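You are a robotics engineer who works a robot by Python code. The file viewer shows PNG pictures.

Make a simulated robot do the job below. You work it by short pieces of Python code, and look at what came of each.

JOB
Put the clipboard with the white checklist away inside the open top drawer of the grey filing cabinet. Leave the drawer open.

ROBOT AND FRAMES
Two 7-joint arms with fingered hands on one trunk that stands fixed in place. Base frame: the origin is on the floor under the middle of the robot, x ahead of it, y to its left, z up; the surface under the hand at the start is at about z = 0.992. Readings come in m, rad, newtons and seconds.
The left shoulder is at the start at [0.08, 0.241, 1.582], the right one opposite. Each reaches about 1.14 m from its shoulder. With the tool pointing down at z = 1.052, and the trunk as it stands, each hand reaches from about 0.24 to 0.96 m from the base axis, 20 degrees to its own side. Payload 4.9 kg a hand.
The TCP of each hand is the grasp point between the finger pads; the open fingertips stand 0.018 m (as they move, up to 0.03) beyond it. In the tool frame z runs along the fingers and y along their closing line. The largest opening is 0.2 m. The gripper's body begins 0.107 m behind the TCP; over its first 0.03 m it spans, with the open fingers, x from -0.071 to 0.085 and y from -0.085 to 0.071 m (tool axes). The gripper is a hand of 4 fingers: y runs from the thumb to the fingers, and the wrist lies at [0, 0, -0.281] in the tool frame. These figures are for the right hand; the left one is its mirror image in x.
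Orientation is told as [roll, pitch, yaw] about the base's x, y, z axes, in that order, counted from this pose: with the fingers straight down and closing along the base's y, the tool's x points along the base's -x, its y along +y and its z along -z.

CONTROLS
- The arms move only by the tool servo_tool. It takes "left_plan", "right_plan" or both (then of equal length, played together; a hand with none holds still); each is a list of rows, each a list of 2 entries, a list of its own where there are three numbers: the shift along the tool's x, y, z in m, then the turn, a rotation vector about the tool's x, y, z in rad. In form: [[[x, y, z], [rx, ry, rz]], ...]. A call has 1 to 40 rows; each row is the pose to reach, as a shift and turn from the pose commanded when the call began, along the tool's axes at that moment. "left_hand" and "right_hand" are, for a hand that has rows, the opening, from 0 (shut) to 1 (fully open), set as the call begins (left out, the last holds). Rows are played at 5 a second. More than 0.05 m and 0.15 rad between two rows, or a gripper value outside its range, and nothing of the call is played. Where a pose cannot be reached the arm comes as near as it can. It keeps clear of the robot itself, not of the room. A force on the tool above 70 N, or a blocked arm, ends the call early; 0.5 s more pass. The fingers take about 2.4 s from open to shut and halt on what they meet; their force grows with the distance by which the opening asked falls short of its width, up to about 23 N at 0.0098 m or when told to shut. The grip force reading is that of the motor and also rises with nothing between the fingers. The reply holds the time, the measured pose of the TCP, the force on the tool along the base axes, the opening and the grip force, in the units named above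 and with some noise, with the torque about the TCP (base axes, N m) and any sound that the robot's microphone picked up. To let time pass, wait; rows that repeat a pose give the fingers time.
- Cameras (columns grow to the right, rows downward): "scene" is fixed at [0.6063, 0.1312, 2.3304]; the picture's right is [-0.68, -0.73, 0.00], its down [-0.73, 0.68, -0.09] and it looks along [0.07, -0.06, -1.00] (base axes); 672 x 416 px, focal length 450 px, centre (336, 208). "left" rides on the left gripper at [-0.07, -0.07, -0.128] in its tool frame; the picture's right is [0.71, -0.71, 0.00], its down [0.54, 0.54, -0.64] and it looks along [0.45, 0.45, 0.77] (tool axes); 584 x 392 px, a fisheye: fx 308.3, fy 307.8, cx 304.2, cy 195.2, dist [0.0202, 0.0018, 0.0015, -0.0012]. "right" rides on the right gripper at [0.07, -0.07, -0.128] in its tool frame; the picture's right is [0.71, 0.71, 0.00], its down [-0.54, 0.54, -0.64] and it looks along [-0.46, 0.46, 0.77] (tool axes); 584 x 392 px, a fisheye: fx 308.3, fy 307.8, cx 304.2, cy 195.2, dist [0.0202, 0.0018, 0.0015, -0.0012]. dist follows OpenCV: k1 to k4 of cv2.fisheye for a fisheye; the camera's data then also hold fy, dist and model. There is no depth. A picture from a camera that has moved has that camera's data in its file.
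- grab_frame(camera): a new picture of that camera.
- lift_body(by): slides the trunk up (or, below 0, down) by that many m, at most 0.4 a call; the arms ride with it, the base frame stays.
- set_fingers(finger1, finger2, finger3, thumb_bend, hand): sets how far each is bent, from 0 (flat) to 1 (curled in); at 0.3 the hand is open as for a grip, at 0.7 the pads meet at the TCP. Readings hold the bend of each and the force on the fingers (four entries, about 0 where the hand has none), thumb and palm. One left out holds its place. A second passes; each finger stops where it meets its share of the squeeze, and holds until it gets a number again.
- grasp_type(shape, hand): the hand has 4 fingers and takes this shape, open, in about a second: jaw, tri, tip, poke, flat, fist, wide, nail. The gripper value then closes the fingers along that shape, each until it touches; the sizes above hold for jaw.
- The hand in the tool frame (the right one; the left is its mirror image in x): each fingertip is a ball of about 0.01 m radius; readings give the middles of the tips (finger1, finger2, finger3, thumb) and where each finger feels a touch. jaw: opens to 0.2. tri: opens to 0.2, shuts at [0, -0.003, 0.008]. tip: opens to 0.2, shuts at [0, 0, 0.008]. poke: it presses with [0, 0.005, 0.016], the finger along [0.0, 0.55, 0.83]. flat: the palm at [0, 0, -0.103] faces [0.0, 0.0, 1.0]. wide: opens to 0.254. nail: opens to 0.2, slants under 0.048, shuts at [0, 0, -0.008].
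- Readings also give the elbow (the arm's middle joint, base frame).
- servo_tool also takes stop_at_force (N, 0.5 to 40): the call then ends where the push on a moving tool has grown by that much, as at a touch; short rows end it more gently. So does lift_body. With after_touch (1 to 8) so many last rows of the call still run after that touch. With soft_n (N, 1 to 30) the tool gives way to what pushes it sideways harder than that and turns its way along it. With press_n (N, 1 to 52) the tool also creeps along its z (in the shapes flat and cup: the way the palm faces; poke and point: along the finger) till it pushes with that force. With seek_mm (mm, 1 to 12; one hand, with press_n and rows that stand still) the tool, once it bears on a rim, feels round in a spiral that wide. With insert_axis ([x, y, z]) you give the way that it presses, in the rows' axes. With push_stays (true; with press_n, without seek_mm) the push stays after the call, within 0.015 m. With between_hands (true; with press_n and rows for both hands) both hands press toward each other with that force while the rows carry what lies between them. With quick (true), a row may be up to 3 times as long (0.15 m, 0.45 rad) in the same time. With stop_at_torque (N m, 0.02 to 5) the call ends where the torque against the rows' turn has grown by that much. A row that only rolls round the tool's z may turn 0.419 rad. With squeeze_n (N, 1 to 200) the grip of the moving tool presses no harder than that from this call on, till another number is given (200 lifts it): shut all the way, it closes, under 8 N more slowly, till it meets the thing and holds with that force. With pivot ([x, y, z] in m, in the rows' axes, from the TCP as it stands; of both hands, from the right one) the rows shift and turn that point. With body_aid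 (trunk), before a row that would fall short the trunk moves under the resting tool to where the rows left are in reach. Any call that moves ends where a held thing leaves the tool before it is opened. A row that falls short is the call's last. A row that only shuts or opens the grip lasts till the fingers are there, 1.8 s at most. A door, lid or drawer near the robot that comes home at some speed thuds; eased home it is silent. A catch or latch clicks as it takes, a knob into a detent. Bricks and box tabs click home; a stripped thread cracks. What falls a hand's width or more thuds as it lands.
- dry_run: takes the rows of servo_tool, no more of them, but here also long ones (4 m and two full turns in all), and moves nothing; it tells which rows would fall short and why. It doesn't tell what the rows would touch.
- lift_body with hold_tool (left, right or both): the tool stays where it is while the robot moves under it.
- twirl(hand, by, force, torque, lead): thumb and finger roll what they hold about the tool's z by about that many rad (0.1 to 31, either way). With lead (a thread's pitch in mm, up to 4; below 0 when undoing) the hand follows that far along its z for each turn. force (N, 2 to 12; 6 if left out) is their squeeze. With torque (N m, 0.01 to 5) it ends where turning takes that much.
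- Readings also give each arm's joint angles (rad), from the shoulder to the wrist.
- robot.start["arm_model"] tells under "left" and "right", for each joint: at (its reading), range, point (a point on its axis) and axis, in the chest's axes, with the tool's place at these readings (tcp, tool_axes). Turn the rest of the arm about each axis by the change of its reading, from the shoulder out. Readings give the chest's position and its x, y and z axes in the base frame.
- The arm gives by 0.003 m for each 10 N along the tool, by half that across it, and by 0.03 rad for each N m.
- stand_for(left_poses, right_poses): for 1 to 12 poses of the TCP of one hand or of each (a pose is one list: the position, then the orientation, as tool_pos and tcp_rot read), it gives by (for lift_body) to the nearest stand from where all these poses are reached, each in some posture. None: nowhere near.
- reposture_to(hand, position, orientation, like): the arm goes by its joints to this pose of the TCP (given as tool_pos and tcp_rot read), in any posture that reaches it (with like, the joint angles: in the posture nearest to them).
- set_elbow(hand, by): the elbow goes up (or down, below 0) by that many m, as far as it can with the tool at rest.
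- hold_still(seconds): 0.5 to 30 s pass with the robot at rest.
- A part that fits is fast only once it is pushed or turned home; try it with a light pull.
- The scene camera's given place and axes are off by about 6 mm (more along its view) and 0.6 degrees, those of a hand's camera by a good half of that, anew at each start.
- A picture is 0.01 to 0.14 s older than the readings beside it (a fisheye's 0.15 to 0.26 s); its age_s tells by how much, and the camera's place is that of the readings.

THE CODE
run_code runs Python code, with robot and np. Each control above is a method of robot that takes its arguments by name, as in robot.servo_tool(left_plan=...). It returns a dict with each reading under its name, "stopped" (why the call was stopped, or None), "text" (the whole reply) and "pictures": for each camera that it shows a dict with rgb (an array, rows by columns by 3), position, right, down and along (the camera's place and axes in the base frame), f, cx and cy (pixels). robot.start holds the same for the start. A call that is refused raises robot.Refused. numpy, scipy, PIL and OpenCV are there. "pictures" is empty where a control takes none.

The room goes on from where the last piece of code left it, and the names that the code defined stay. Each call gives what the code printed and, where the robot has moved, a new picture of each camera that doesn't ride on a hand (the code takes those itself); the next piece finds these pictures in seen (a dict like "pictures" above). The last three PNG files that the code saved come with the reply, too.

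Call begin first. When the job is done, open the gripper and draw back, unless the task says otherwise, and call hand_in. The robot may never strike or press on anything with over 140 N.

Request:
begin()

```text
The code runs in /workdir/runs/start0.
time: 0.0
left_tool_pos: [0.5904, 0.3374, 1.502]
left_tcp_rot: [0.0, 0.001, 0.001]
left_force: [-0.7, -0.9, 0.3]
left_ft_torque: [-0.01, -0.02, 0.02]
left_width: 0.1998
left_grip_force: 0.0
left_shape: jaw
left_bend: [0.3, 0.3, 0.3, 0.3]
left_finger forces: [0.0, 0.0, 0.0, 0.0, 0.1, 0.0]
left_fingertips: [[-0.1103, -0.0002, 0.0084], [0.0004, 0.1109, 0.0087], [0.1096, 0.0005, 0.0082], [-0.0012, -0.1101, 0.0078]]
left_joint angles: [1.052, 1.573, -1.091, 1.958, 1.765, -2.011, 2.522]
left_elbow: [0.3316, 0.6106, 1.6025]
right_tool_pos: [0.7641, -0.2032, 1.609]
right_tcp_rot: [-0.003, 0.001, -0.001]
right_force: [-0.5, 0.4, -1.1]
right_ft_torque: [0.04, -0.01, -0.01]
right_width: 0.1997
right_grip_force: 0.0
right_shape: jaw
right_bend: [0.3, 0.3, 0.3, 0.3]
right_finger forces: [0.1, 0.1, 0.0, 0.0, 0.0, 0.0]
right_fingertips: [[0.1092, 0.0, 0.0087], [0.0002, 0.1098, 0.0081], [-0.1094, 0.0001, 0.0078], [0.0003, -0.1104, 0.008]]
right_joint angles: [-0.714, 1.993, 1.412, 1.262, 1.208, 1.834, 0.941]
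right_elbow: [0.4145, -0.0056, 1.7724]
trunk travel left (down, up): [-0.6, 0.24]
chest position: [0.0083, 0.003, 1.5821]
chest axes: [[1.0, 0.0, -0.0049], [0.0, 1.0, -0.0021], [0.0049, 0.0021, 1.0]]
at 0 s; pictures: scene
```

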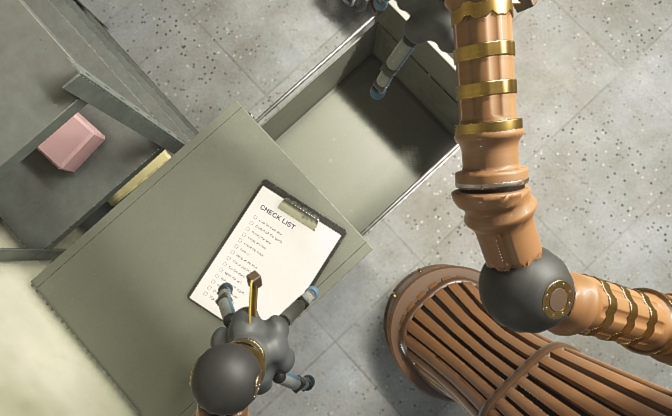

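```python
from PIL import Image
import json
print({k:v for k,v in robot.start.items() if k not in('pictures','text')})
def save(p,name,s=2):
    im=Image.fromarray(p['rgb']); im=im.resize((im.width*s,im.height*s),Image.LANCZOS); im.save(name)
P={}
for c in ['scene','left','right']:
    r=robot.grab_frame(camera=c); p=r['pictures'][c]; P[c]=p
    print(c,{k:v for k,v in p.items() if k!='rgb'})
    save(p,c+'.png')
```

```text
{'stopped': None, 'time': 0.0, 'left_tool_pos': [0.5904, 0.3374, 1.502], 'left_tcp_rot': [0.0, 0.001, 0.001], 'left_force': [-0.7, -0.9, 0.3], 'left_ft_torque': [-0.01, -0.02, 0.02], 'left_width': 0.1998, 'left_grip_force': 0.0, 'left_shape': 'jaw', 'left_bend': [0.3, 0.3, 0.3, 0.3], 'left_finger forces': [0.0, 0.0, 0.0, 0.0, 0.1, 0.0], 'left_fingertips': [[-0.1103, -0.0002, 0.0084], [0.0004, 0.1109, 0.0087], [0.1096, 0.0005, 0.0082], [-0.0012, -0.1101, 0.0078]], 'left_joint angles': [1.052, 1.573, -1.091, 1.958, 1.765, -2.011, 2.522], 'left_elbow': [0.3316, 0.6106, 1.6025], 'right_tool_pos': [0.7641, -0.2032, 1.609], 'right_tcp_rot': [-0.003, 0.001, -0.001], 'right_force': [-0.5, 0.4, -1.1], 'right_ft_torque': [0.04, -0.01, -0.01], 'right_width': 0.1997, 'right_grip_force': 0.0, 'right_shape': 'jaw', 'right_bend': [0.3, 0.3, 0.3, 0.3], 'right_finger forces': [0.1, 0.1, 0.0, 0.0, 0.0, 0.0], 'right_fingertips': [[0.1092, 0.0, 0.0087], [0.0002, 0.1098, 0.0081], [-0.1094, 0.0001, 0.0078], [0.0003, -0.1104, 0.008]], 'right_joint angles': [-0.714, 1.993, 1.412, 1.262, 1.208, 1.834, 0.941], 'right_elbow': [0.4145, -0.0056, 1.7724], 'trunk travel left (down, up)': [-0.6, 0.24], 'chest position': [0.0083, 0.003, 1.5821], 'chest axes': [[1.0, 0.0, -0.0049], [0.0, 1.0, -0.0021], [0.0049, 0.0021, 1.0]], 'arm_model': {'left': {'at': [1.05243, 1.57307, -1.08996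, 1.95878, 1.764, -2.01132, 2.52218], 'range': [[-1.8675, 1.8675], [-1.15192, 2.16421], [-2.56563, 2.56563], [0.03491, 2.56563], [-2.86234, 2.86234], [-2.00713, 2.00713], [-3.00197, 3.00197]], 'point': [[0.0717, 0.2374, 0.1113], [0.0723, 0.2377, 0.001], [0.1387, 0.3542, 0.0019], [0.3256, 0.6078, 0.0232], [0.4257, 0.5368, 0.0873], [0.5724, 0.3299, 0.2075], [0.573, 0.3302, 0.1375]], 'axis': [[-0.0049, -0.0021, 1.0], [0.8686, -0.4955, 0.0032], [-0.4955, -0.8686, -0.0066], [0.4071, -0.2255, -0.8851], [-0.5228, 0.7371, -0.4282], [-0.8132, -0.5819, -0.0089], [-0.0084, -0.0034, 1.0]], 'slides': [False, False, False, False, False, False, False], 'tcp': [0.5748, 0.3309, -0.0732], 'tool_axes': [[-1.0, -0.0017, -0.0084], [-0.0017, 1.0, 0.0034], [0.0084, 0.0034, -1.0]]}, 'right': {'at': [-0.71471, 1.99247, 1.41197, 1.2617, 1.20742, 1.83347, 0.94161], 'range': [[-1.8675, 1.8675], [-1.15192, 2.16421], [-2.56563, 2.56563], [0.03491, 2.56563], [-2.86234, 2.86234], [-2.00713, 2.00713], [-3.00197, 3.00197]], 'point': [[0.0717, -0.2444, 0.1103], [0.0723, -0.2442, 0.0], [0.1645, -0.1641, 0.0555], [0.4043, -0.0098, 0.1911], [0.5267, -0.0516, 0.2405], [0.7451, -0.2114, 0.3148], [0.7457, -0.2112, 0.2448]], 'axis': [[0.0049, 0.0021, -1.0], [0.6554, -0.7553, 0.0016], [0.6872, 0.5971, 0.4138], [0.4132, 0.1472, -0.8986], [0.7783, -0.5695, 0.2646], [0.5888, 0.8082, 0.0076], [0.0086, 0.0032, -1.0]], 'slides': [False, False, False, False, False, False, False], 'tcp': [0.7475, -0.2105, 0.0341], 'tool_axes': [[-1.0, 0.0004, -0.0086], [0.0004, 1.0, 0.0032], [0.0086, 0.0032, -1.0]]}}}
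scene {'position': array([0.6063, 0.1312, 2.3304]), 'right': array([-0.6801, -0.7331,  0.    ]), 'down': array([-0.7298,  0.677 , -0.0948]), 'along': array([ 0.0695, -0.0645, -0.9955]), 'f': 450.0, 'cx': 336.0, 'cy': 208.0, 'age_s': 0.093}
left {'position': array([0.66  , 0.2679, 1.6297]), 'right': array([-7.054e-01, -7.088e-01,  5.000e-04]), 'down': array([-0.5428,  0.5407,  0.6427]), 'along': array([-0.4558,  0.4532, -0.7661]), 'f': 308.3, 'cx': 304.2, 'cy': 195.2, 'fy': 307.8, 'dist': array([ 0.0202,  0.0018,  0.0015, -0.0012]), 'model': 'fisheye', 'age_s': 0.196}
right {'position': array([ 0.6923, -0.274 ,  1.739 ]), 'right': array([-0.7071,  0.7071,  0.0022]), 'down': array([0.5441, 0.5421, 0.6405]), 'along': array([ 0.4518,  0.454 , -0.768 ]), 'f': 308.3, 'cx': 304.2, 'cy': 195.2, 'fy': 307.8, 'dist': array([ 0.0202,  0.0018,  0.0015, -0.0012]), 'model': 'fisheye', 'age_s': 0.213}
at 0 s; pictures: scene.png, left.png, right.png
```

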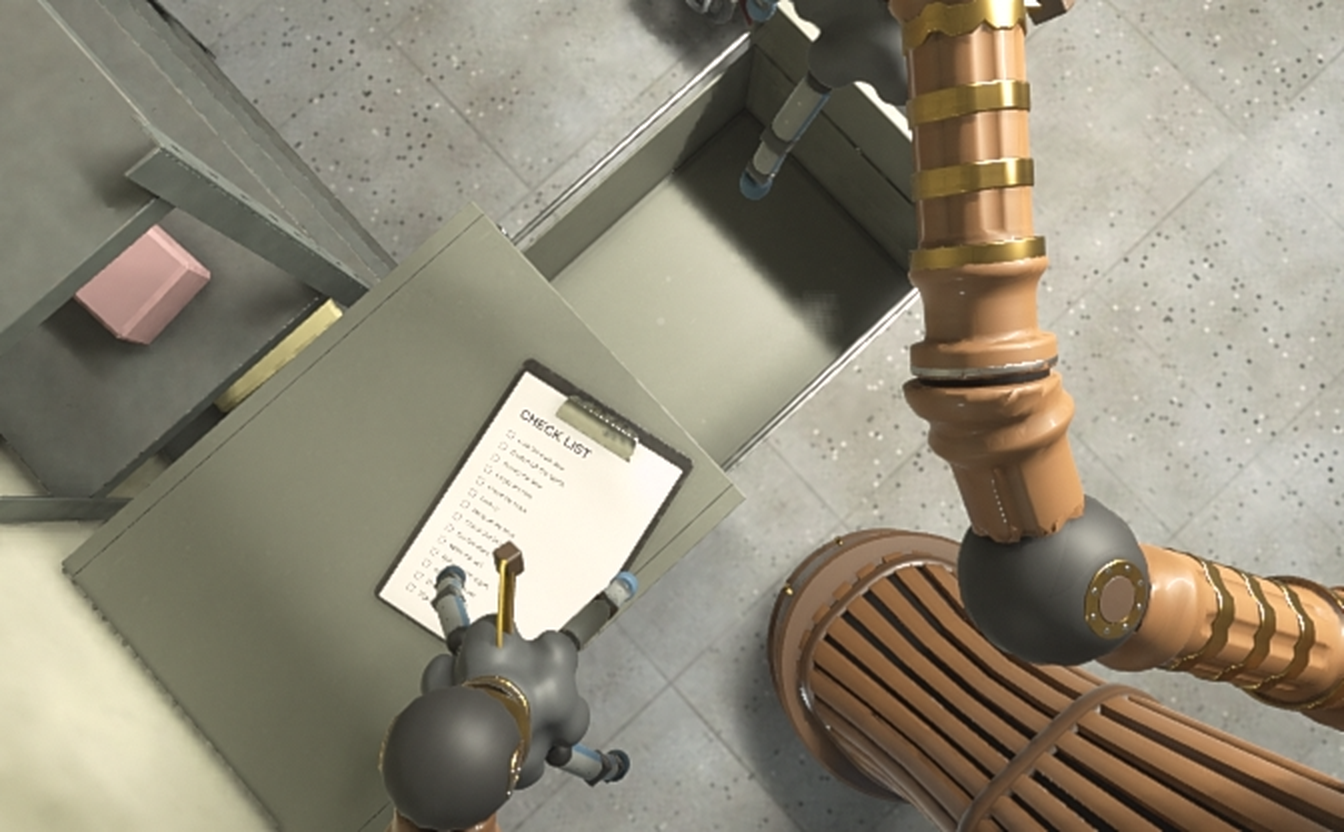

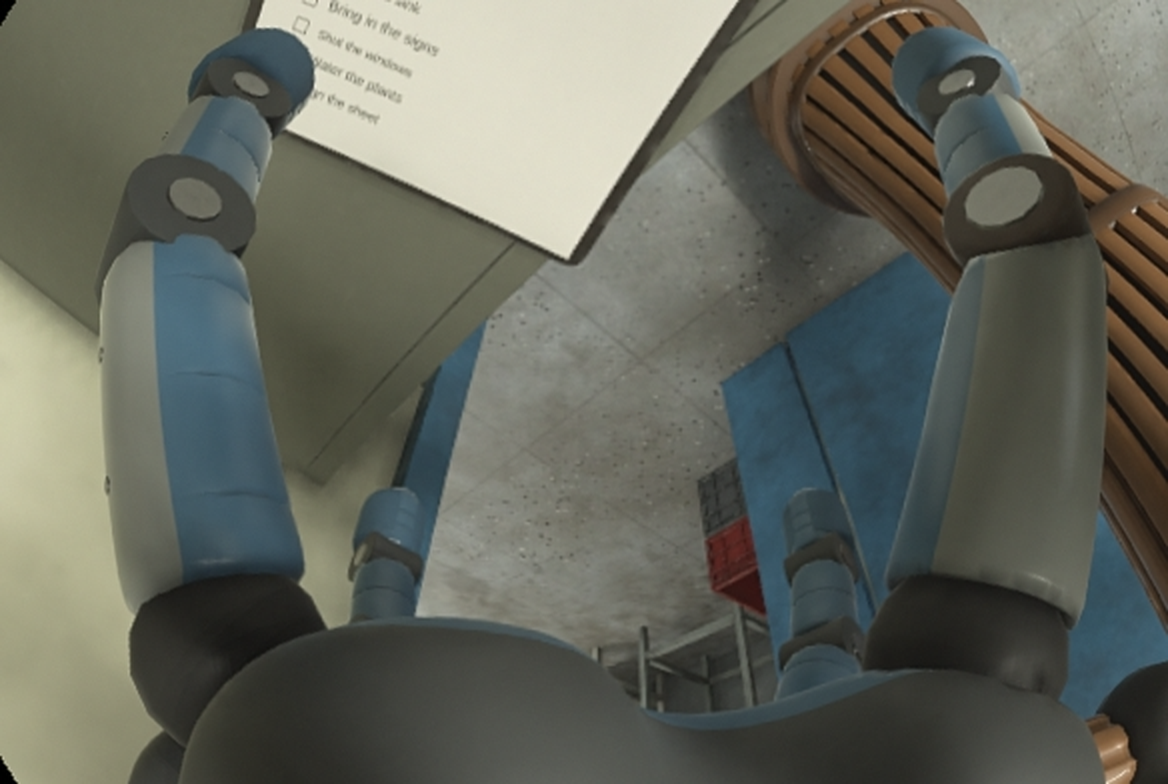

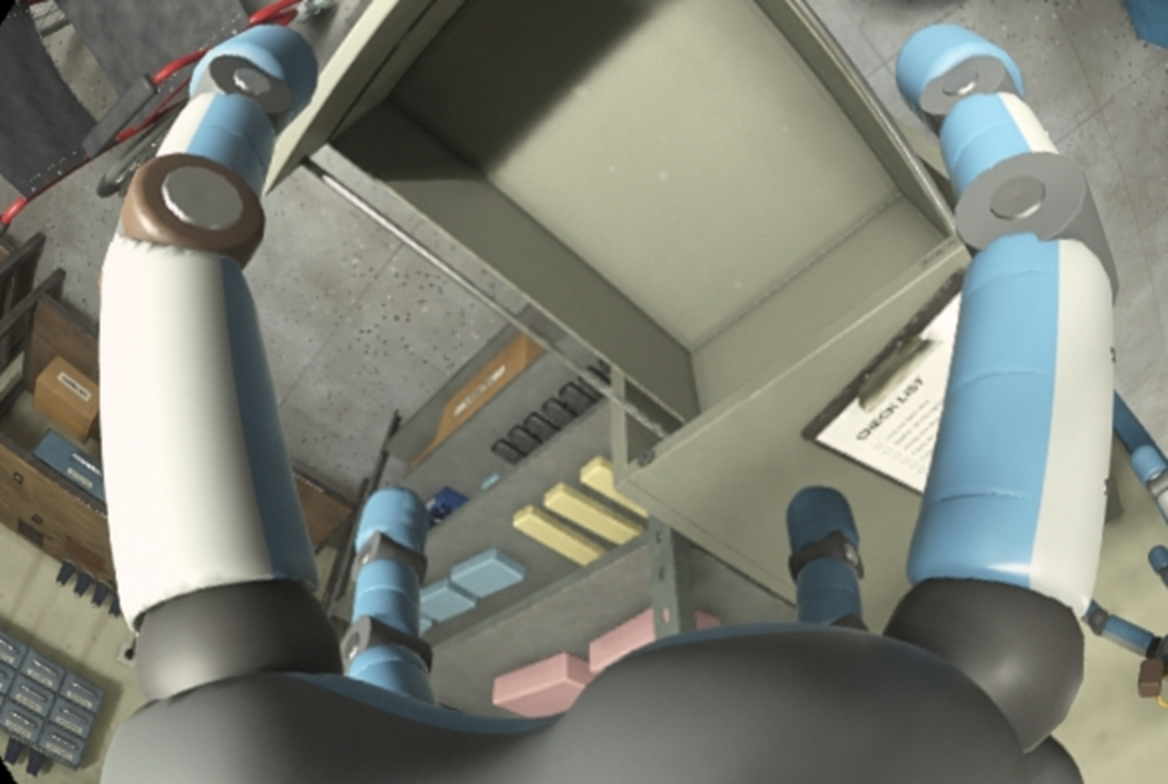

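```python
import cv2
from scipy.spatial.transform import Rotation as Rot
np.set_printoptions(precision=4,suppress=True)
def ray(p,u,v):
    if p.get('model')=='fisheye':
        x=(u-p['cx'])/p['f']; y=(v-p['cy'])/p['fy']; td=np.hypot(x,y); th=td; k=p['dist']
        for _ in range(20):
            g=th*(1+k[0]*th**2+k[1]*th**4+k[2]*th**6+k[3]*th**8)-td
            dg=1+3*k[0]*th**2+5*k[1]*th**4+7*k[2]*th**6+9*k[3]*th**8
            th-=g/dg
        d=np.array([x/td*np.sin(th),y/td*np.sin(th),np.cos(th)])
    else:
        d=np.array([(u-p['cx'])/p['f'],(v-p['cy'])/p['f'],1])
    d=d[0]*p['right']+d[1]*p['down']+d[2]*p['along']
    return np.array(p['position']),d/np.linalg.norm(d)
def proj(p,X):
    d=np.array(X)-p['position']; c=np.array([d@p['right'],d@p['down'],d@p['along']])
    if p.get('model')=='fisheye':
        r=np.hypot(c[0],c[1]); th=np.arctan2(r,c[2]); k=p['dist']
        td=th*(1+k[0]*th**2+k[1]*th**4+k[2]*th**6+k[3]*th**8)
        return np.array([p['cx']+p['f']*td*c[0]/r,p['cy']+p['fy']*td*c[1]/r])
    return np.array([p['cx']+p['f']*c[0]/c[2],p['cy']+p['f']*c[1]/c[2]])
def tri(*obs):
    A=np.zeros((3,3));b=np.zeros(3);rs=[]
    for p,u,v in obs:
        o,d=ray(p,u,v); M=np.eye(3)-np.outer(d,d);A+=M;b+=M@o;rs.append((o,M))
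    X=np.linalg.solve(A,b); return X,[round(float(np.linalg.norm(M@(X-o))),4) for o,M in rs]
def onz(p,u,v,z):
    o,d=ray(p,u,v); return o+d*(z-o[2])/d[2]
S,L,R=P['scene'],P['left'],P['right']
print('cb TL',tri((S,530/2,358/2),(R,802/2,435/2)))
print('cab far front',tri((S,472/2,203/2),(R,617/2,487/2)))
print('cab near front',tri((S,745/2,497/2),(R,970/2,245/2)))
print('drawer floor far front',tri((S,746/2,110/2),(R,390/2,98/2)))
print('spot',tri((S,660/2,321/2),(R,663/2,175/2)))
print('drawer top far front',tri((S,752/2,35/2),(R,325/2,143/2)))
def crop(p,box,name,s=5):
    im=Image.fromarray(p['rgb']).crop(box); im=im.resize((im.width*s,im.height*s),Image.BICUBIC); im.save(name)
crop(S,(170,160,390,340),'a.png',6)
crop(S,(230,0,480,250),'b.png',5)
```

```text
cb TL (array([0.8374, 0.1382, 1.3291]), [0.0045, 0.0045])
cab far front (array([1.0152, 0.0662, 1.3267]), [0.0032, 0.0032])
cab near front (array([0.5852, 0.0723, 1.3195]), [0.0309, 0.0309])
drawer floor far front (array([ 0.9603, -0.3441,  1.0502]), [0.0066, 0.0066])
spot (array([ 0.8225, -0.0389,  1.0069]), [0.0071, 0.0071])
drawer top far front (array([ 0.9774, -0.355 ,  1.2125]), [0.0011, 0.0011])
at 0 s; pictures: a.png, b.png
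```

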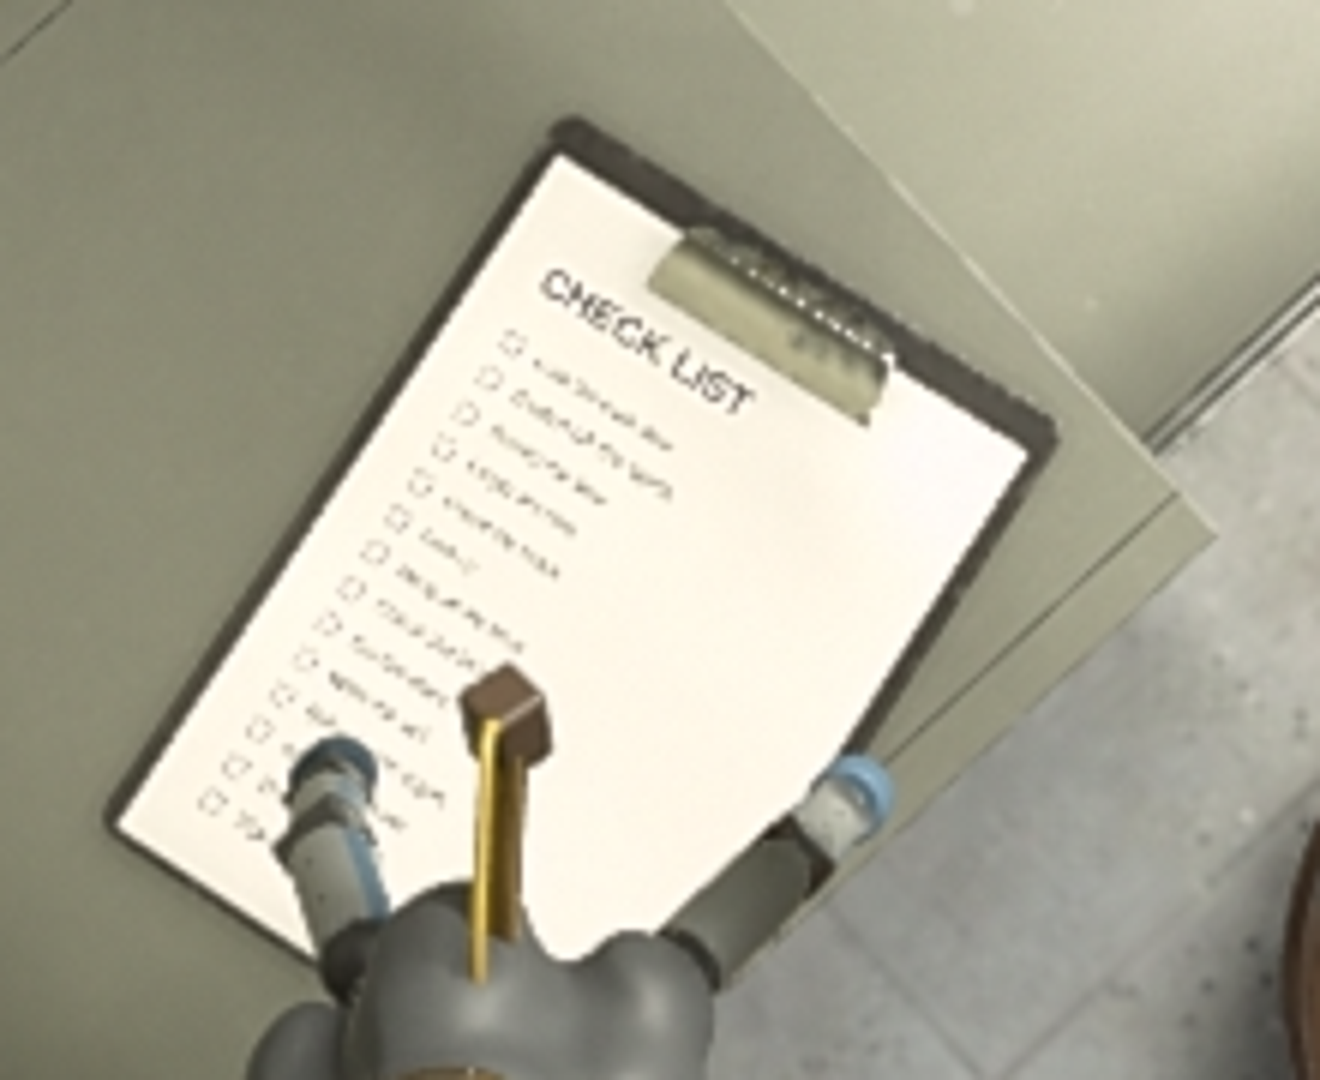

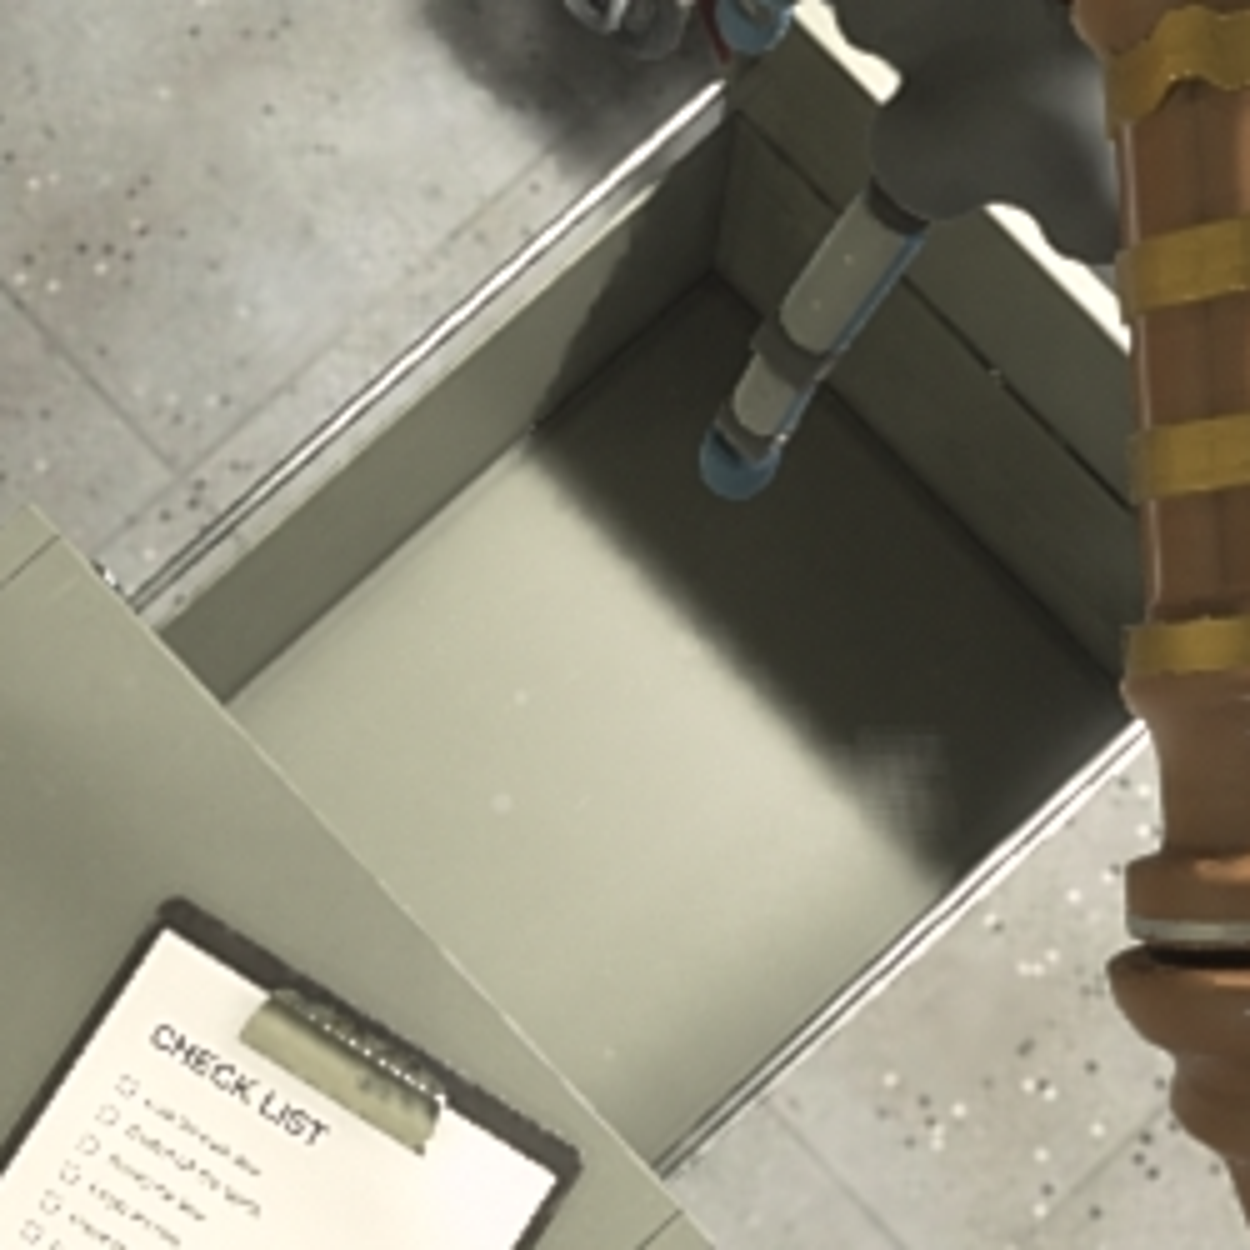

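```python
for z in (1.32,):
    print('cb TL',onz(S,170+565/6,160+108/6,z),'TR',onz(S,170+1066/6,160+425/6,z),'BL',onz(S,170+98/6,160+825/6,z))
    print('left BR',onz(L,575/2,268/2,z), 'paper BR',onz(L,569/2,259/2,z))
    print('cab',[onz(S,u/2,v/2,z) for u,v in [(472,203),(745,497),(63,568),(280,832),(370,832)]])
    print('cab L',[onz(L,u/2,v/2,z) for u,v in [(322,485),(490,315),(545,262),(660,155),(840,5),(0,258)]])
    print('cab R',[onz(R,u/2,v/2,z) for u,v in [(617,487),(970,245)]])
for z in (0.992,1.02,1.05):
    print('floor',z,[onz(S,230+u/5,v/5,z) for u,v in [(715,268),(225,705),(1125,690)]],[onz(R,u/2,v/2,z) for u,v in [(390,98),(693,350),(900,193)]])
for z in (1.2,1.24,1.28):
    print('rail',z,[onz(S,230+u/5,v/5,z) for u,v in [(722,85),(135,605),(1143,725),(655,1170)]],[onz(R,u/2,v/2,z) for u,v in [(305,160),(665,435),(950,228),(795,0)]])
```

```text
cb TL [0.8379 0.1387 1.32  ] TR [0.6213 0.0815 1.32  ] BL [0.7563 0.4439 1.32  ]
left BR [0.5536 0.4004 1.32  ] paper BR [0.56   0.3985 1.32  ]
cab [array([1.0147, 0.067 , 1.32  ]), array([0.5546, 0.0678, 1.32  ]), array([1.0123, 0.6765, 1.32  ]), array([0.6339, 0.6831, 1.32  ]), array([0.5678, 0.6119, 1.32  ])]
cab L [array([0.5701, 0.6902, 1.32  ]), array([0.5683, 0.4598, 1.32  ]), array([0.5684, 0.4095, 1.32  ]), array([0.5694, 0.3204, 1.32  ]), array([0.5695, 0.1995, 1.32  ]), array([0.9034, 0.6905, 1.32  ])]
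cab R [array([1.0241, 0.0715, 1.32  ]), array([0.6162, 0.0748, 1.32  ])]
floor 0.992 [array([ 0.9732, -0.3651,  0.992 ]), array([0.975 , 0.0413, 0.992 ]), array([ 0.6106, -0.3651,  0.992 ])] [array([ 0.9899, -0.3532,  0.992 ]), array([0.9857, 0.2017, 0.992 ]), array([0.6053, 0.2009, 0.992 ])]
floor 1.02 [array([ 0.9655, -0.3547,  1.02  ]), array([0.9673, 0.0432, 1.02  ]), array([ 0.6105, -0.3547,  1.02  ])] [array([ 0.9788, -0.3502,  1.02  ]), array([0.9747, 0.1839, 1.02  ]), array([0.6086, 0.1831, 1.02  ])]
floor 1.05 [array([ 0.9573, -0.3436,  1.05  ]), array([0.959 , 0.0452, 1.05  ]), array([ 0.6104, -0.3436,  1.05  ])] [array([ 0.9668, -0.347 ,  1.05  ]), array([0.9629, 0.1648, 1.05  ]), array([0.6121, 0.164 , 1.05  ])]
rail 1.2 [array([ 0.9864, -0.3592,  1.2   ]), array([0.988 , 0.0541, 1.2   ]), array([ 0.5906, -0.282 ,  1.2   ]), array([0.5945, 0.0565, 1.2   ])] [array([ 1.0109, -0.3636,  1.2   ]), array([1.0108, 0.1435, 1.2   ]), array([0.6043, 0.1402, 1.2   ]), array([ 0.6008, -0.1447,  1.2   ])]
rail 1.24 [array([ 0.973 , -0.3418,  1.24  ]), array([0.9745, 0.0568, 1.24  ]), array([ 0.5912, -0.2673,  1.24  ]), array([0.5949, 0.0592, 1.24  ])] [array([ 0.9873, -0.3569,  1.24  ]), array([0.9872, 0.1125, 1.24  ]), array([0.6109, 0.1094, 1.24  ]), array([ 0.6076, -0.1543,  1.24  ])]
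rail 1.28 [array([ 0.9595, -0.3245,  1.28  ]), array([0.961 , 0.0595, 1.28  ]), array([ 0.5917, -0.2527,  1.28  ]), array([0.5953, 0.0618, 1.28  ])] [array([ 0.9636, -0.3503,  1.28  ]), array([0.9636, 0.0815, 1.28  ]), array([0.6174, 0.0787, 1.28  ]), array([ 0.6143, -0.1639,  1.28  ])]
at 0 s; pictures: none, as the robot has not moved
```

```python
def fing(r,h='right'):
    print(r[h+'_shape'],'w',r[h+'_width'],'bend',r[h+'_bend'],'tips',r[h+'_fingertips'],'F',r[h+'_finger forces'],r['stopped'])
r=robot.grasp_type(shape='tip',hand='right'); fing(r)
r=robot.grasp_type(shape='wide',hand='right'); fing(r)
print(r['text'])
p=robot.grab_frame(camera='right')['pictures']['right']; save(p,'a.png')
Z=[[0,0,0],[0,0,0]]
for g in (0.95,0.9,0.85,0.8,0.6,1.0):
    r=robot.servo_tool(right_plan=[Z]*2,right_hand=g); print(g,end=' '); fing(r)
r=robot.set_fingers(finger1=1,finger3=1,hand='right'); fing(r)
r=robot.hold_still(seconds=1.5); fing(r)
p=robot.grab_frame(camera='right')['pictures']['right']; save(p,'b.png')
```

```text
tip w 0.1997 bend [0.0, 0.3, 0.0, 0.3] tips [[0.1445, 0.0001, -0.0114], [0.0002, 0.1098, 0.0081], [-0.1443, 0.0003, -0.0109], [0.0003, -0.1104, 0.008]] F [0.0, 0.0, 0.1, 0.0, 0.1, 0.1] None
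wide w 0.2339 bend [0.0, 0.11, 0.0, 0.0] tips [[0.138, 0.0001, -0.0056], [0.0001, 0.1374, -0.0101], [-0.1379, 0.0001, -0.0062], [0.0002, -0.1381, -0.0124]] F [0.0, 0.0, 0.1, 0.1, 0.1, 0.0] None
time: 1.8
left_tool_pos: [0.5907, 0.3376, 1.5019]
left_tcp_rot: [-0.002, 0.001, 0.001]
left_force: [-0.2, 0.1, -0.3]
left_ft_torque: [0.0, 0.0, -0.03]
left_width: 0.1998
left_grip_force: 0.0
left_shape: jaw
left_bend: [0.3, 0.3, 0.3, 0.3]
left_finger forces: [0.1, 0.1, 0.1, 0.1, 0.0, 0.0]
left_fingertips: [[-0.1103, -0.0002, 0.0084], [0.0004, 0.1109, 0.0087], [0.1096, 0.0005, 0.0082], [-0.0012, -0.1101, 0.0078]]
left_joint angles: [1.052, 1.573, -1.091, 1.957, 1.765, -2.012, 2.522]
left_elbow: [0.3324, 0.612, 1.6012]
right_tool_pos: [0.7639, -0.2036, 1.6092]
right_tcp_rot: [-0.003, 0.001, -0.001]
right_force: [1.1, 0.0, 0.4]
right_ft_torque: [0.01, -0.01, -0.01]
right_width: 0.2339
right_grip_force: 0.0
right_shape: wide
right_bend: [0.0, 0.11, 0.0, 0.0]
right_finger forces: [0.0, 0.0, 0.1, 0.1, 0.1, 0.0]
right_fingertips: [[0.138, 0.0001, -0.0056], [0.0001, 0.1374, -0.0101], [-0.1379, 0.0001, -0.0062], [0.0002, -0.1381, -0.0124]]
right_joint angles: [-0.714, 1.993, 1.412, 1.26, 1.206, 1.834, 0.941]
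right_elbow: [0.4145, -0.0056, 1.7724]
trunk travel left (down, up): [-0.6, 0.24]
chest position: [0.0083, 0.003, 1.5821]
chest axes: [[1.0, 0.0, -0.0049], [0.0, 1.0, -0.0021], [0.0049, 0.0021, 1.0]]
0.95 wide w 0.2432 bend [0.16, 0.16, 0.16, 0.0] tips [[0.1309, -0.0002, -0.0044], [-0.0003, 0.1306, -0.0046], [-0.1306, 0.0006, -0.005], [-0.0007, -0.1304, -0.0061]] F [0.1, 0.0, 0.0, 0.0, 0.0, 0.0] None
0.9 wide w 0.2268 bend [0.24, 0.24, 0.24, 0.19] tips [[0.1199, 0.0001, 0.001], [0.0003, 0.1198, 0.0017], [-0.1196, -0.0003, 0.0005], [0.0008, -0.1233, 0.0001]] F [0.0, 0.0, 0.0, 0.0, 0.1, 0.0] None
0.85 wide w 0.2105 bend [0.25, 0.25, 0.25, 0.24] tips [[0.1168, 0.0003, 0.004], [0.0003, 0.117, 0.0047], [-0.1169, -0.0002, 0.0043], [0.0006, -0.1185, 0.0041]] F [0.1, 0.0, 0.0, 0.0, 0.0, 0.0] None
0.8 wide w 0.2022 bend [0.29, 0.29, 0.29, 0.3] tips [[0.1115, 0.0, 0.0072], [0.0009, 0.111, 0.0069], [-0.1113, 0.0009, 0.007], [0.0001, -0.1103, 0.0078]] F [0.0, 0.1, 0.0, 0.0, 0.0, 0.0] None
0.6 wide w 0.1493 bend [0.4, 0.4, 0.4, 0.41] tips [[0.0848, -0.0006, 0.0086], [0.0006, 0.0852, 0.0079], [-0.0847, 0.0001, 0.0089], [0.0001, -0.0857, 0.0083]] F [0.0, 0.0, 0.0, 0.0, 0.0, 0.0] None
1.0 wide w 0.2523 bend [0.11, 0.13, 0.11, 0.0] tips [[0.1371, -0.0002, -0.0094], [-0.0005, 0.1354, -0.0078], [-0.1377, -0.0005, -0.0084], [0.0005, -0.1374, -0.0112]] F [0.0, 0.1, 0.0, 0.0, 0.0, 0.0] None
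fingers w 0.1537 bend [0.35, 0.13, 0.35, 0.0] tips [[0.0963, -0.0004, 0.0105], [-0.0005, 0.1354, -0.0078], [-0.0953, 0.0003, 0.0106], [0.0005, -0.1374, -0.0112]] F [0.1, 0.0, 0.0, 0.1, 0.1, 0.0] None
fingers w 0.1267 bend [0.62, 0.13, 0.62, 0.0] tips [[0.0343, 0.0004, 0.0035], [-0.0005, 0.1354, -0.0078], [-0.0341, -0.0004, 0.004], [0.0005, -0.1374, -0.0112]] F [0.0, 0.0, 0.0, 0.0, 0.0, 0.0] None
at 15 s; pictures: scene, a.png, b.png
```

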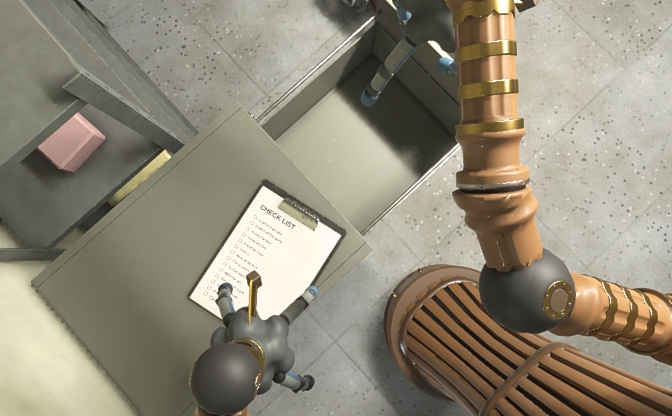

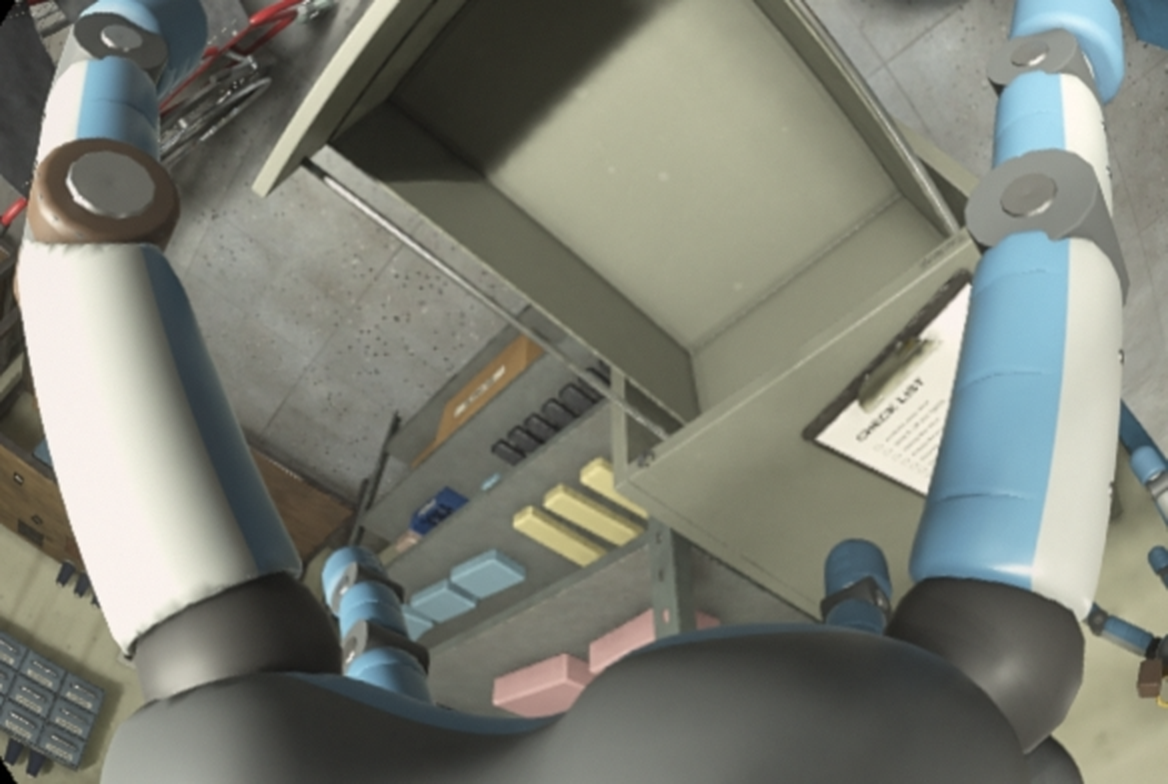

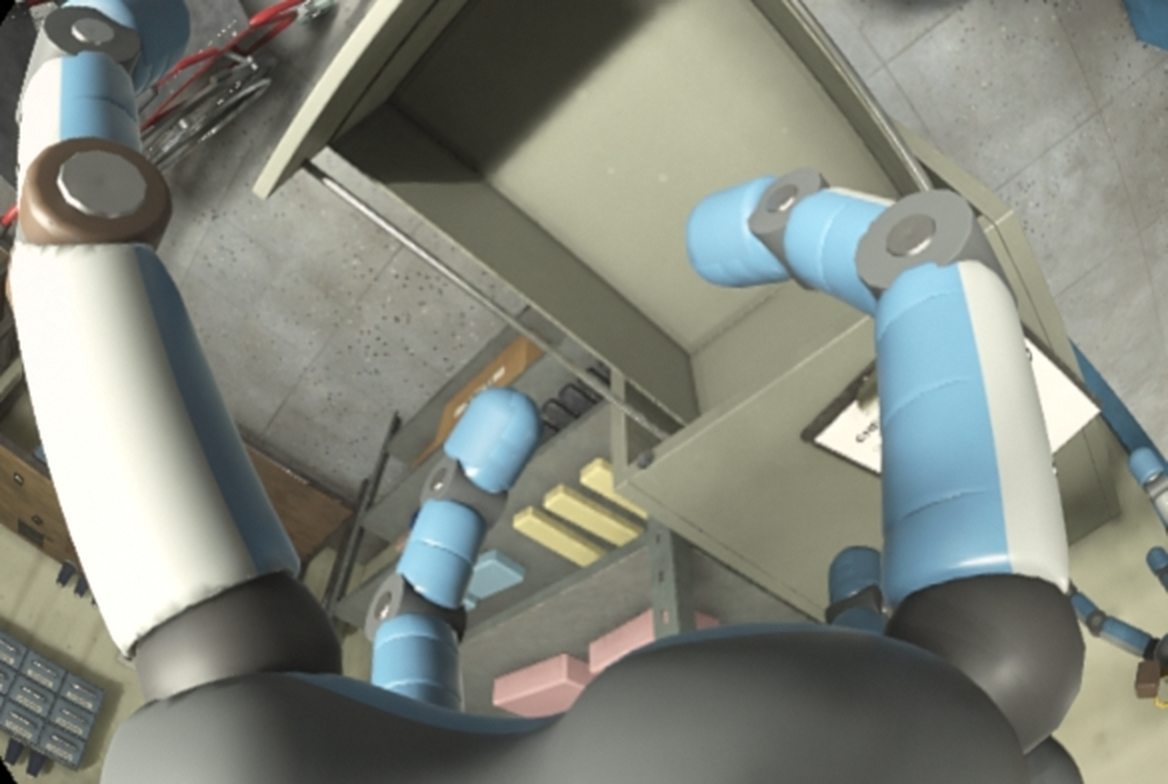

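```python
for i in range(3):
    r=robot.hold_still(seconds=1.0); fing(r)
p=robot.grab_frame(camera='right')['pictures']['right']; save(p,'a.png')
r=robot.set_fingers(finger2=0.22,thumb_bend=0.22,hand='right'); fing(r)
r=robot.hold_still(seconds=1.0); fing(r)
p=robot.grab_frame(camera='right')['pictures']['right']; save(p,'b.png')
r=robot.set_fingers(finger2=0.0,thumb_bend=0.0,hand='right'); fing(r)
r=robot.hold_still(seconds=1.5); fing(r)
r=robot.set_fingers(finger1=0.0,finger3=0.0,hand='right'); fing(r)
for i in range(5):
    r=robot.hold_still(seconds=1.0); fing(r)
p=robot.grab_frame(camera='right')['pictures']['right']; save(p,'c.png')
```

```text
fingers w 0.122 bend [0.77, 0.13, 0.77, 0.0] tips [[0.0076, -0.0003, -0.0129], [-0.0005, 0.1354, -0.0078], [-0.0075, 0.0, -0.0139], [0.0005, -0.1374, -0.0112]] F [0.1, 0.0, 0.0, 0.1, 0.0, 0.0] None
fingers w 0.1221 bend [0.77, 0.13, 0.77, 0.0] tips [[0.0082, -0.0003, -0.0141], [-0.0005, 0.1354, -0.0078], [-0.0081, -0.0009, -0.0139], [0.0005, -0.1374, -0.0112]] F [0.0, 0.0, 0.0, 0.0, 0.1, 0.0] None
fingers w 0.1221 bend [0.77, 0.13, 0.77, 0.0] tips [[0.0082, -0.0003, -0.0141], [-0.0005, 0.1354, -0.0078], [-0.0081, -0.0009, -0.0139], [0.0005, -0.1374, -0.0112]] F [0.0, 0.0, 0.0, 0.0, 0.0, 0.0] None
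fingers w 0.1118 bend [0.77, 0.22, 0.77, 0.31] tips [[0.0082, -0.0003, -0.0141], [0.0001, 0.1228, 0.0026], [-0.0081, -0.0009, -0.0139], [0.0001, -0.1265, 0.0012]] F [0.0, 0.0, 0.1, 0.0, 0.0, 0.0] None
fingers w 0.1153 bend [0.77, 0.22, 0.77, 0.31] tips [[0.0082, -0.0003, -0.0141], [0.0001, 0.1228, 0.0026], [-0.0081, -0.0009, -0.0139], [0.0003, -0.13, -0.0011]] F [0.0, 0.1, 0.0, 0.1, 0.0, 0.0] None
fingers w 0.132 bend [0.77, 0.02, 0.77, 0.09] tips [[0.0082, -0.0003, -0.0141], [0.0, 0.1399, -0.0106], [-0.0081, -0.0009, -0.0139], [0.0004, -0.1472, -0.0149]] F [0.0, 0.0, 0.0, 0.1, 0.0, 0.1] None
fingers w 0.1319 bend [0.77, 0.0, 0.77, 0.09] tips [[0.0082, -0.0003, -0.0141], [0.0, 0.1399, -0.0106], [-0.0081, -0.0009, -0.0139], [0.0004, -0.1472, -0.0149]] F [0.0, 0.0, 0.1, 0.0, 0.0, 0.1] None
fingers w 0.1397 bend [0.58, 0.0, 0.58, 0.09] tips [[0.0408, -0.0002, 0.0059], [0.0, 0.1399, -0.0106], [-0.0399, 0.0008, 0.0062], [0.0007, -0.148, -0.0156]] F [0.1, 0.1, 0.1, 0.0, 0.1, 0.0] None
fingers w 0.1562 bend [0.41, 0.0, 0.41, 0.09] tips [[0.0825, 0.0005, 0.0102], [0.0, 0.1399, -0.0106], [-0.0823, -0.0004, 0.0109], [0.0007, -0.148, -0.0156]] F [0.0, 0.1, 0.0, 0.0, 0.0, 0.0] None
fingers w 0.1739 bend [0.21, 0.0, 0.21, 0.0] tips [[0.1245, -0.001, -0.0014], [0.0, 0.1399, -0.0106], [-0.1239, -0.0007, -0.0013], [-0.0001, -0.141, -0.0134]] F [0.0, 0.0, 0.0, 0.0, 0.0, 0.1] None
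fingers w 0.1837 bend [0.1, 0.0, 0.01, 0.0] tips [[0.1382, -0.0003, -0.0093], [0.0, 0.1399, -0.0106], [-0.1398, -0.0002, -0.0097], [-0.0001, -0.141, -0.0134]] F [0.0, 0.1, 0.0, 0.0, 0.1, 0.0] None
fingers w 0.1837 bend [0.1, 0.0, 0.01, 0.0] tips [[0.1382, -0.0003, -0.0093], [0.0, 0.1399, -0.0106], [-0.1398, -0.0002, -0.0097], [-0.0001, -0.141, -0.0134]] F [0.0, 0.0, 0.0, 0.0, 0.0, 0.0] None
fingers w 0.1837 bend [0.1, 0.0, 0.01, 0.0] tips [[0.1382, -0.0003, -0.0093], [0.0, 0.1399, -0.0106], [-0.1398, -0.0002, -0.0097], [-0.0001, -0.141, -0.0134]] F [0.0, 0.1, 0.1, 0.1, 0.1, 0.0] None
at 29 s; pictures: scene, a.png, b.png, c.png
```

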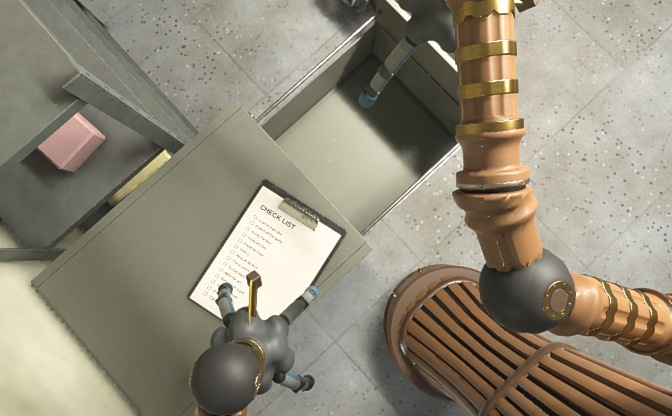

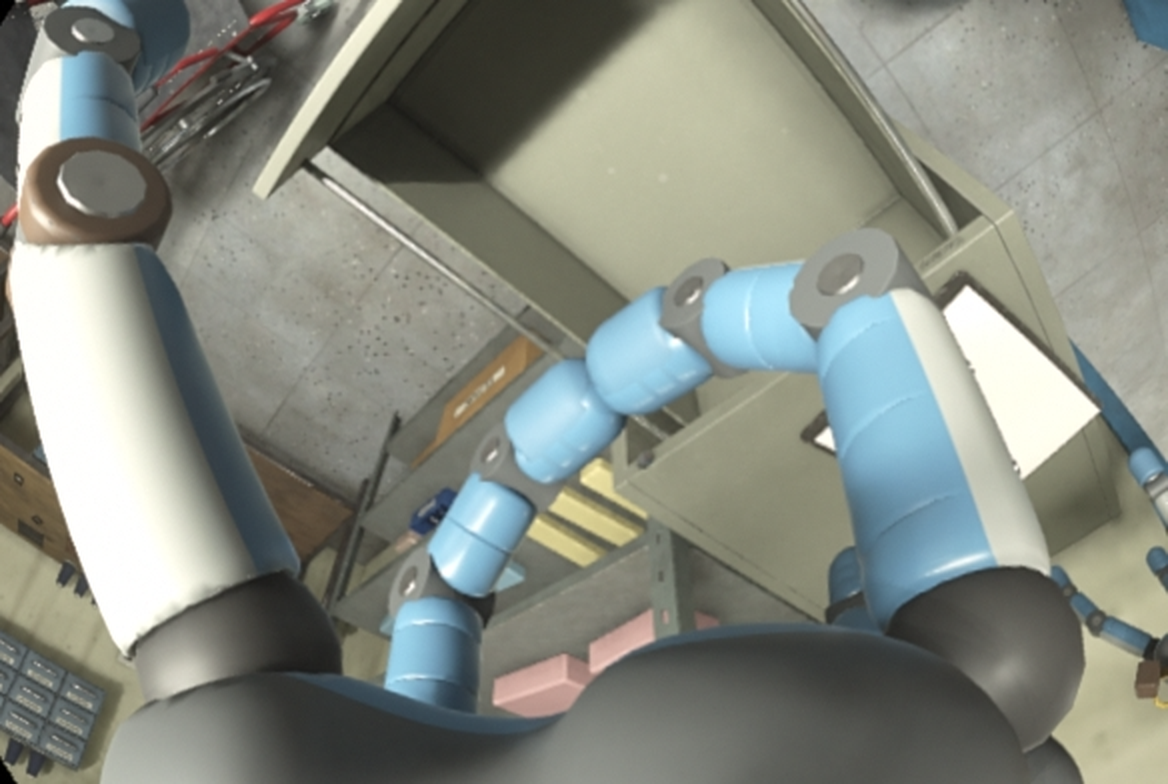

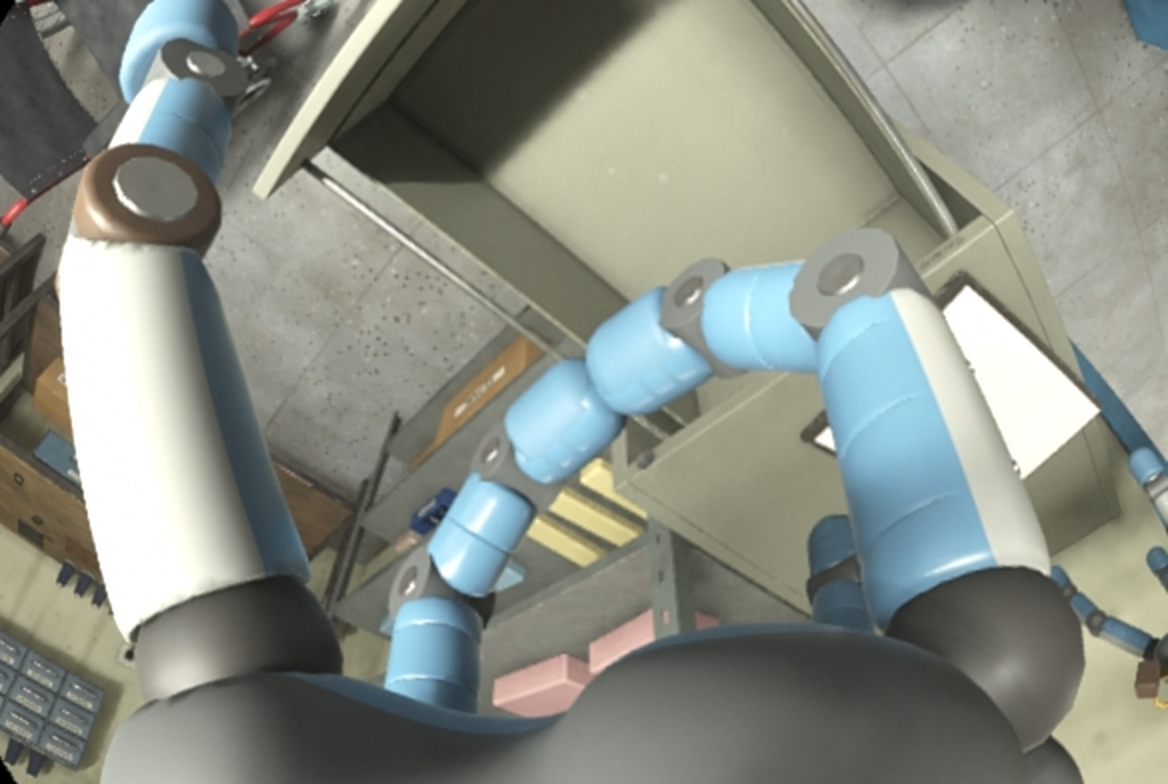

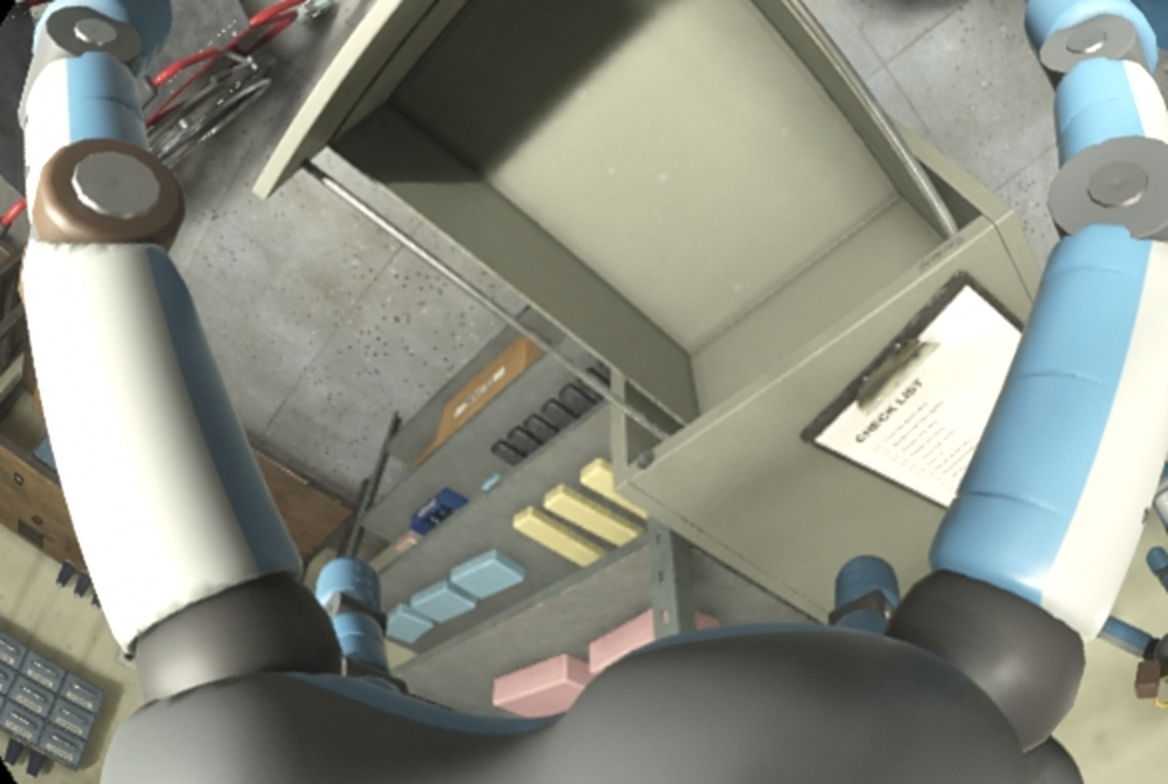

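```python
R0=np.diag([-1.,1,-1])
def Rtool(rpy): return Rot.from_euler('xyz',rpy).as_matrix()@R0
tp=np.array(r['right_tool_pos']); Rt=Rtool(r['right_tcp_rot'])
def onplane(p,u,v,ax,val):
    o,d=ray(p,u/2,v/2); o=Rt.T@(o-tp); d=Rt.T@d
    return o+d*(val-o[ax])/d[ax]
for nm,pts in [('thumb jaw',[(203,196),(250,80)]),('thumb wide',[(110,185),(121,37)]),('thumb .22',[(156,188),(205,63)]),('thumb 0',[(116,187),(95,33)])]:
    print(nm,[onplane(p,u,v,0,0.012) for u,v in pts])
for nm,pts in [('f1 jaw',[(1016,196),(957,82)]),('f1 wide',[(1029,194),(1031,53)]),('f1 0',[(1116,185),(1086,41)]),('f1 .62',[(910,235),(783,195)]),('f1 .77',[(841,274),(690,291)])]:
    print(nm,[onplane(p,u,v,1,-0.012) for u,v in pts])
```

```text
thumb jaw [array([ 0.012 , -0.0931, -0.0553]), array([ 0.012 , -0.107 , -0.0194])]
thumb wide [array([ 0.012 , -0.1033, -0.0652]), array([ 0.012 , -0.1285, -0.035 ])]
thumb .22 [array([ 0.012 , -0.0987, -0.0601]), array([ 0.012 , -0.1151, -0.0246])]
thumb 0 [array([ 0.012 , -0.1025, -0.0648]), array([ 0.012 , -0.1317, -0.0389])]
f1 jaw [array([ 0.0932, -0.012 , -0.0551]), array([ 0.1056, -0.012 , -0.0169])]
f1 wide [array([ 0.0948, -0.012 , -0.0565]), array([ 0.1192, -0.012 , -0.0252])]
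f1 0 [array([ 0.1041, -0.012 , -0.0659]), array([ 0.1269, -0.012 , -0.0334])]
f1 .62 [array([ 0.0772, -0.012 , -0.0473]), array([ 0.0631, -0.012 , -0.0093])]
f1 .77 [array([ 0.0644, -0.012 , -0.0447]), array([ 0.0359, -0.012 , -0.0173])]
at 29 s; pictures: none, as the robot has not moved
```

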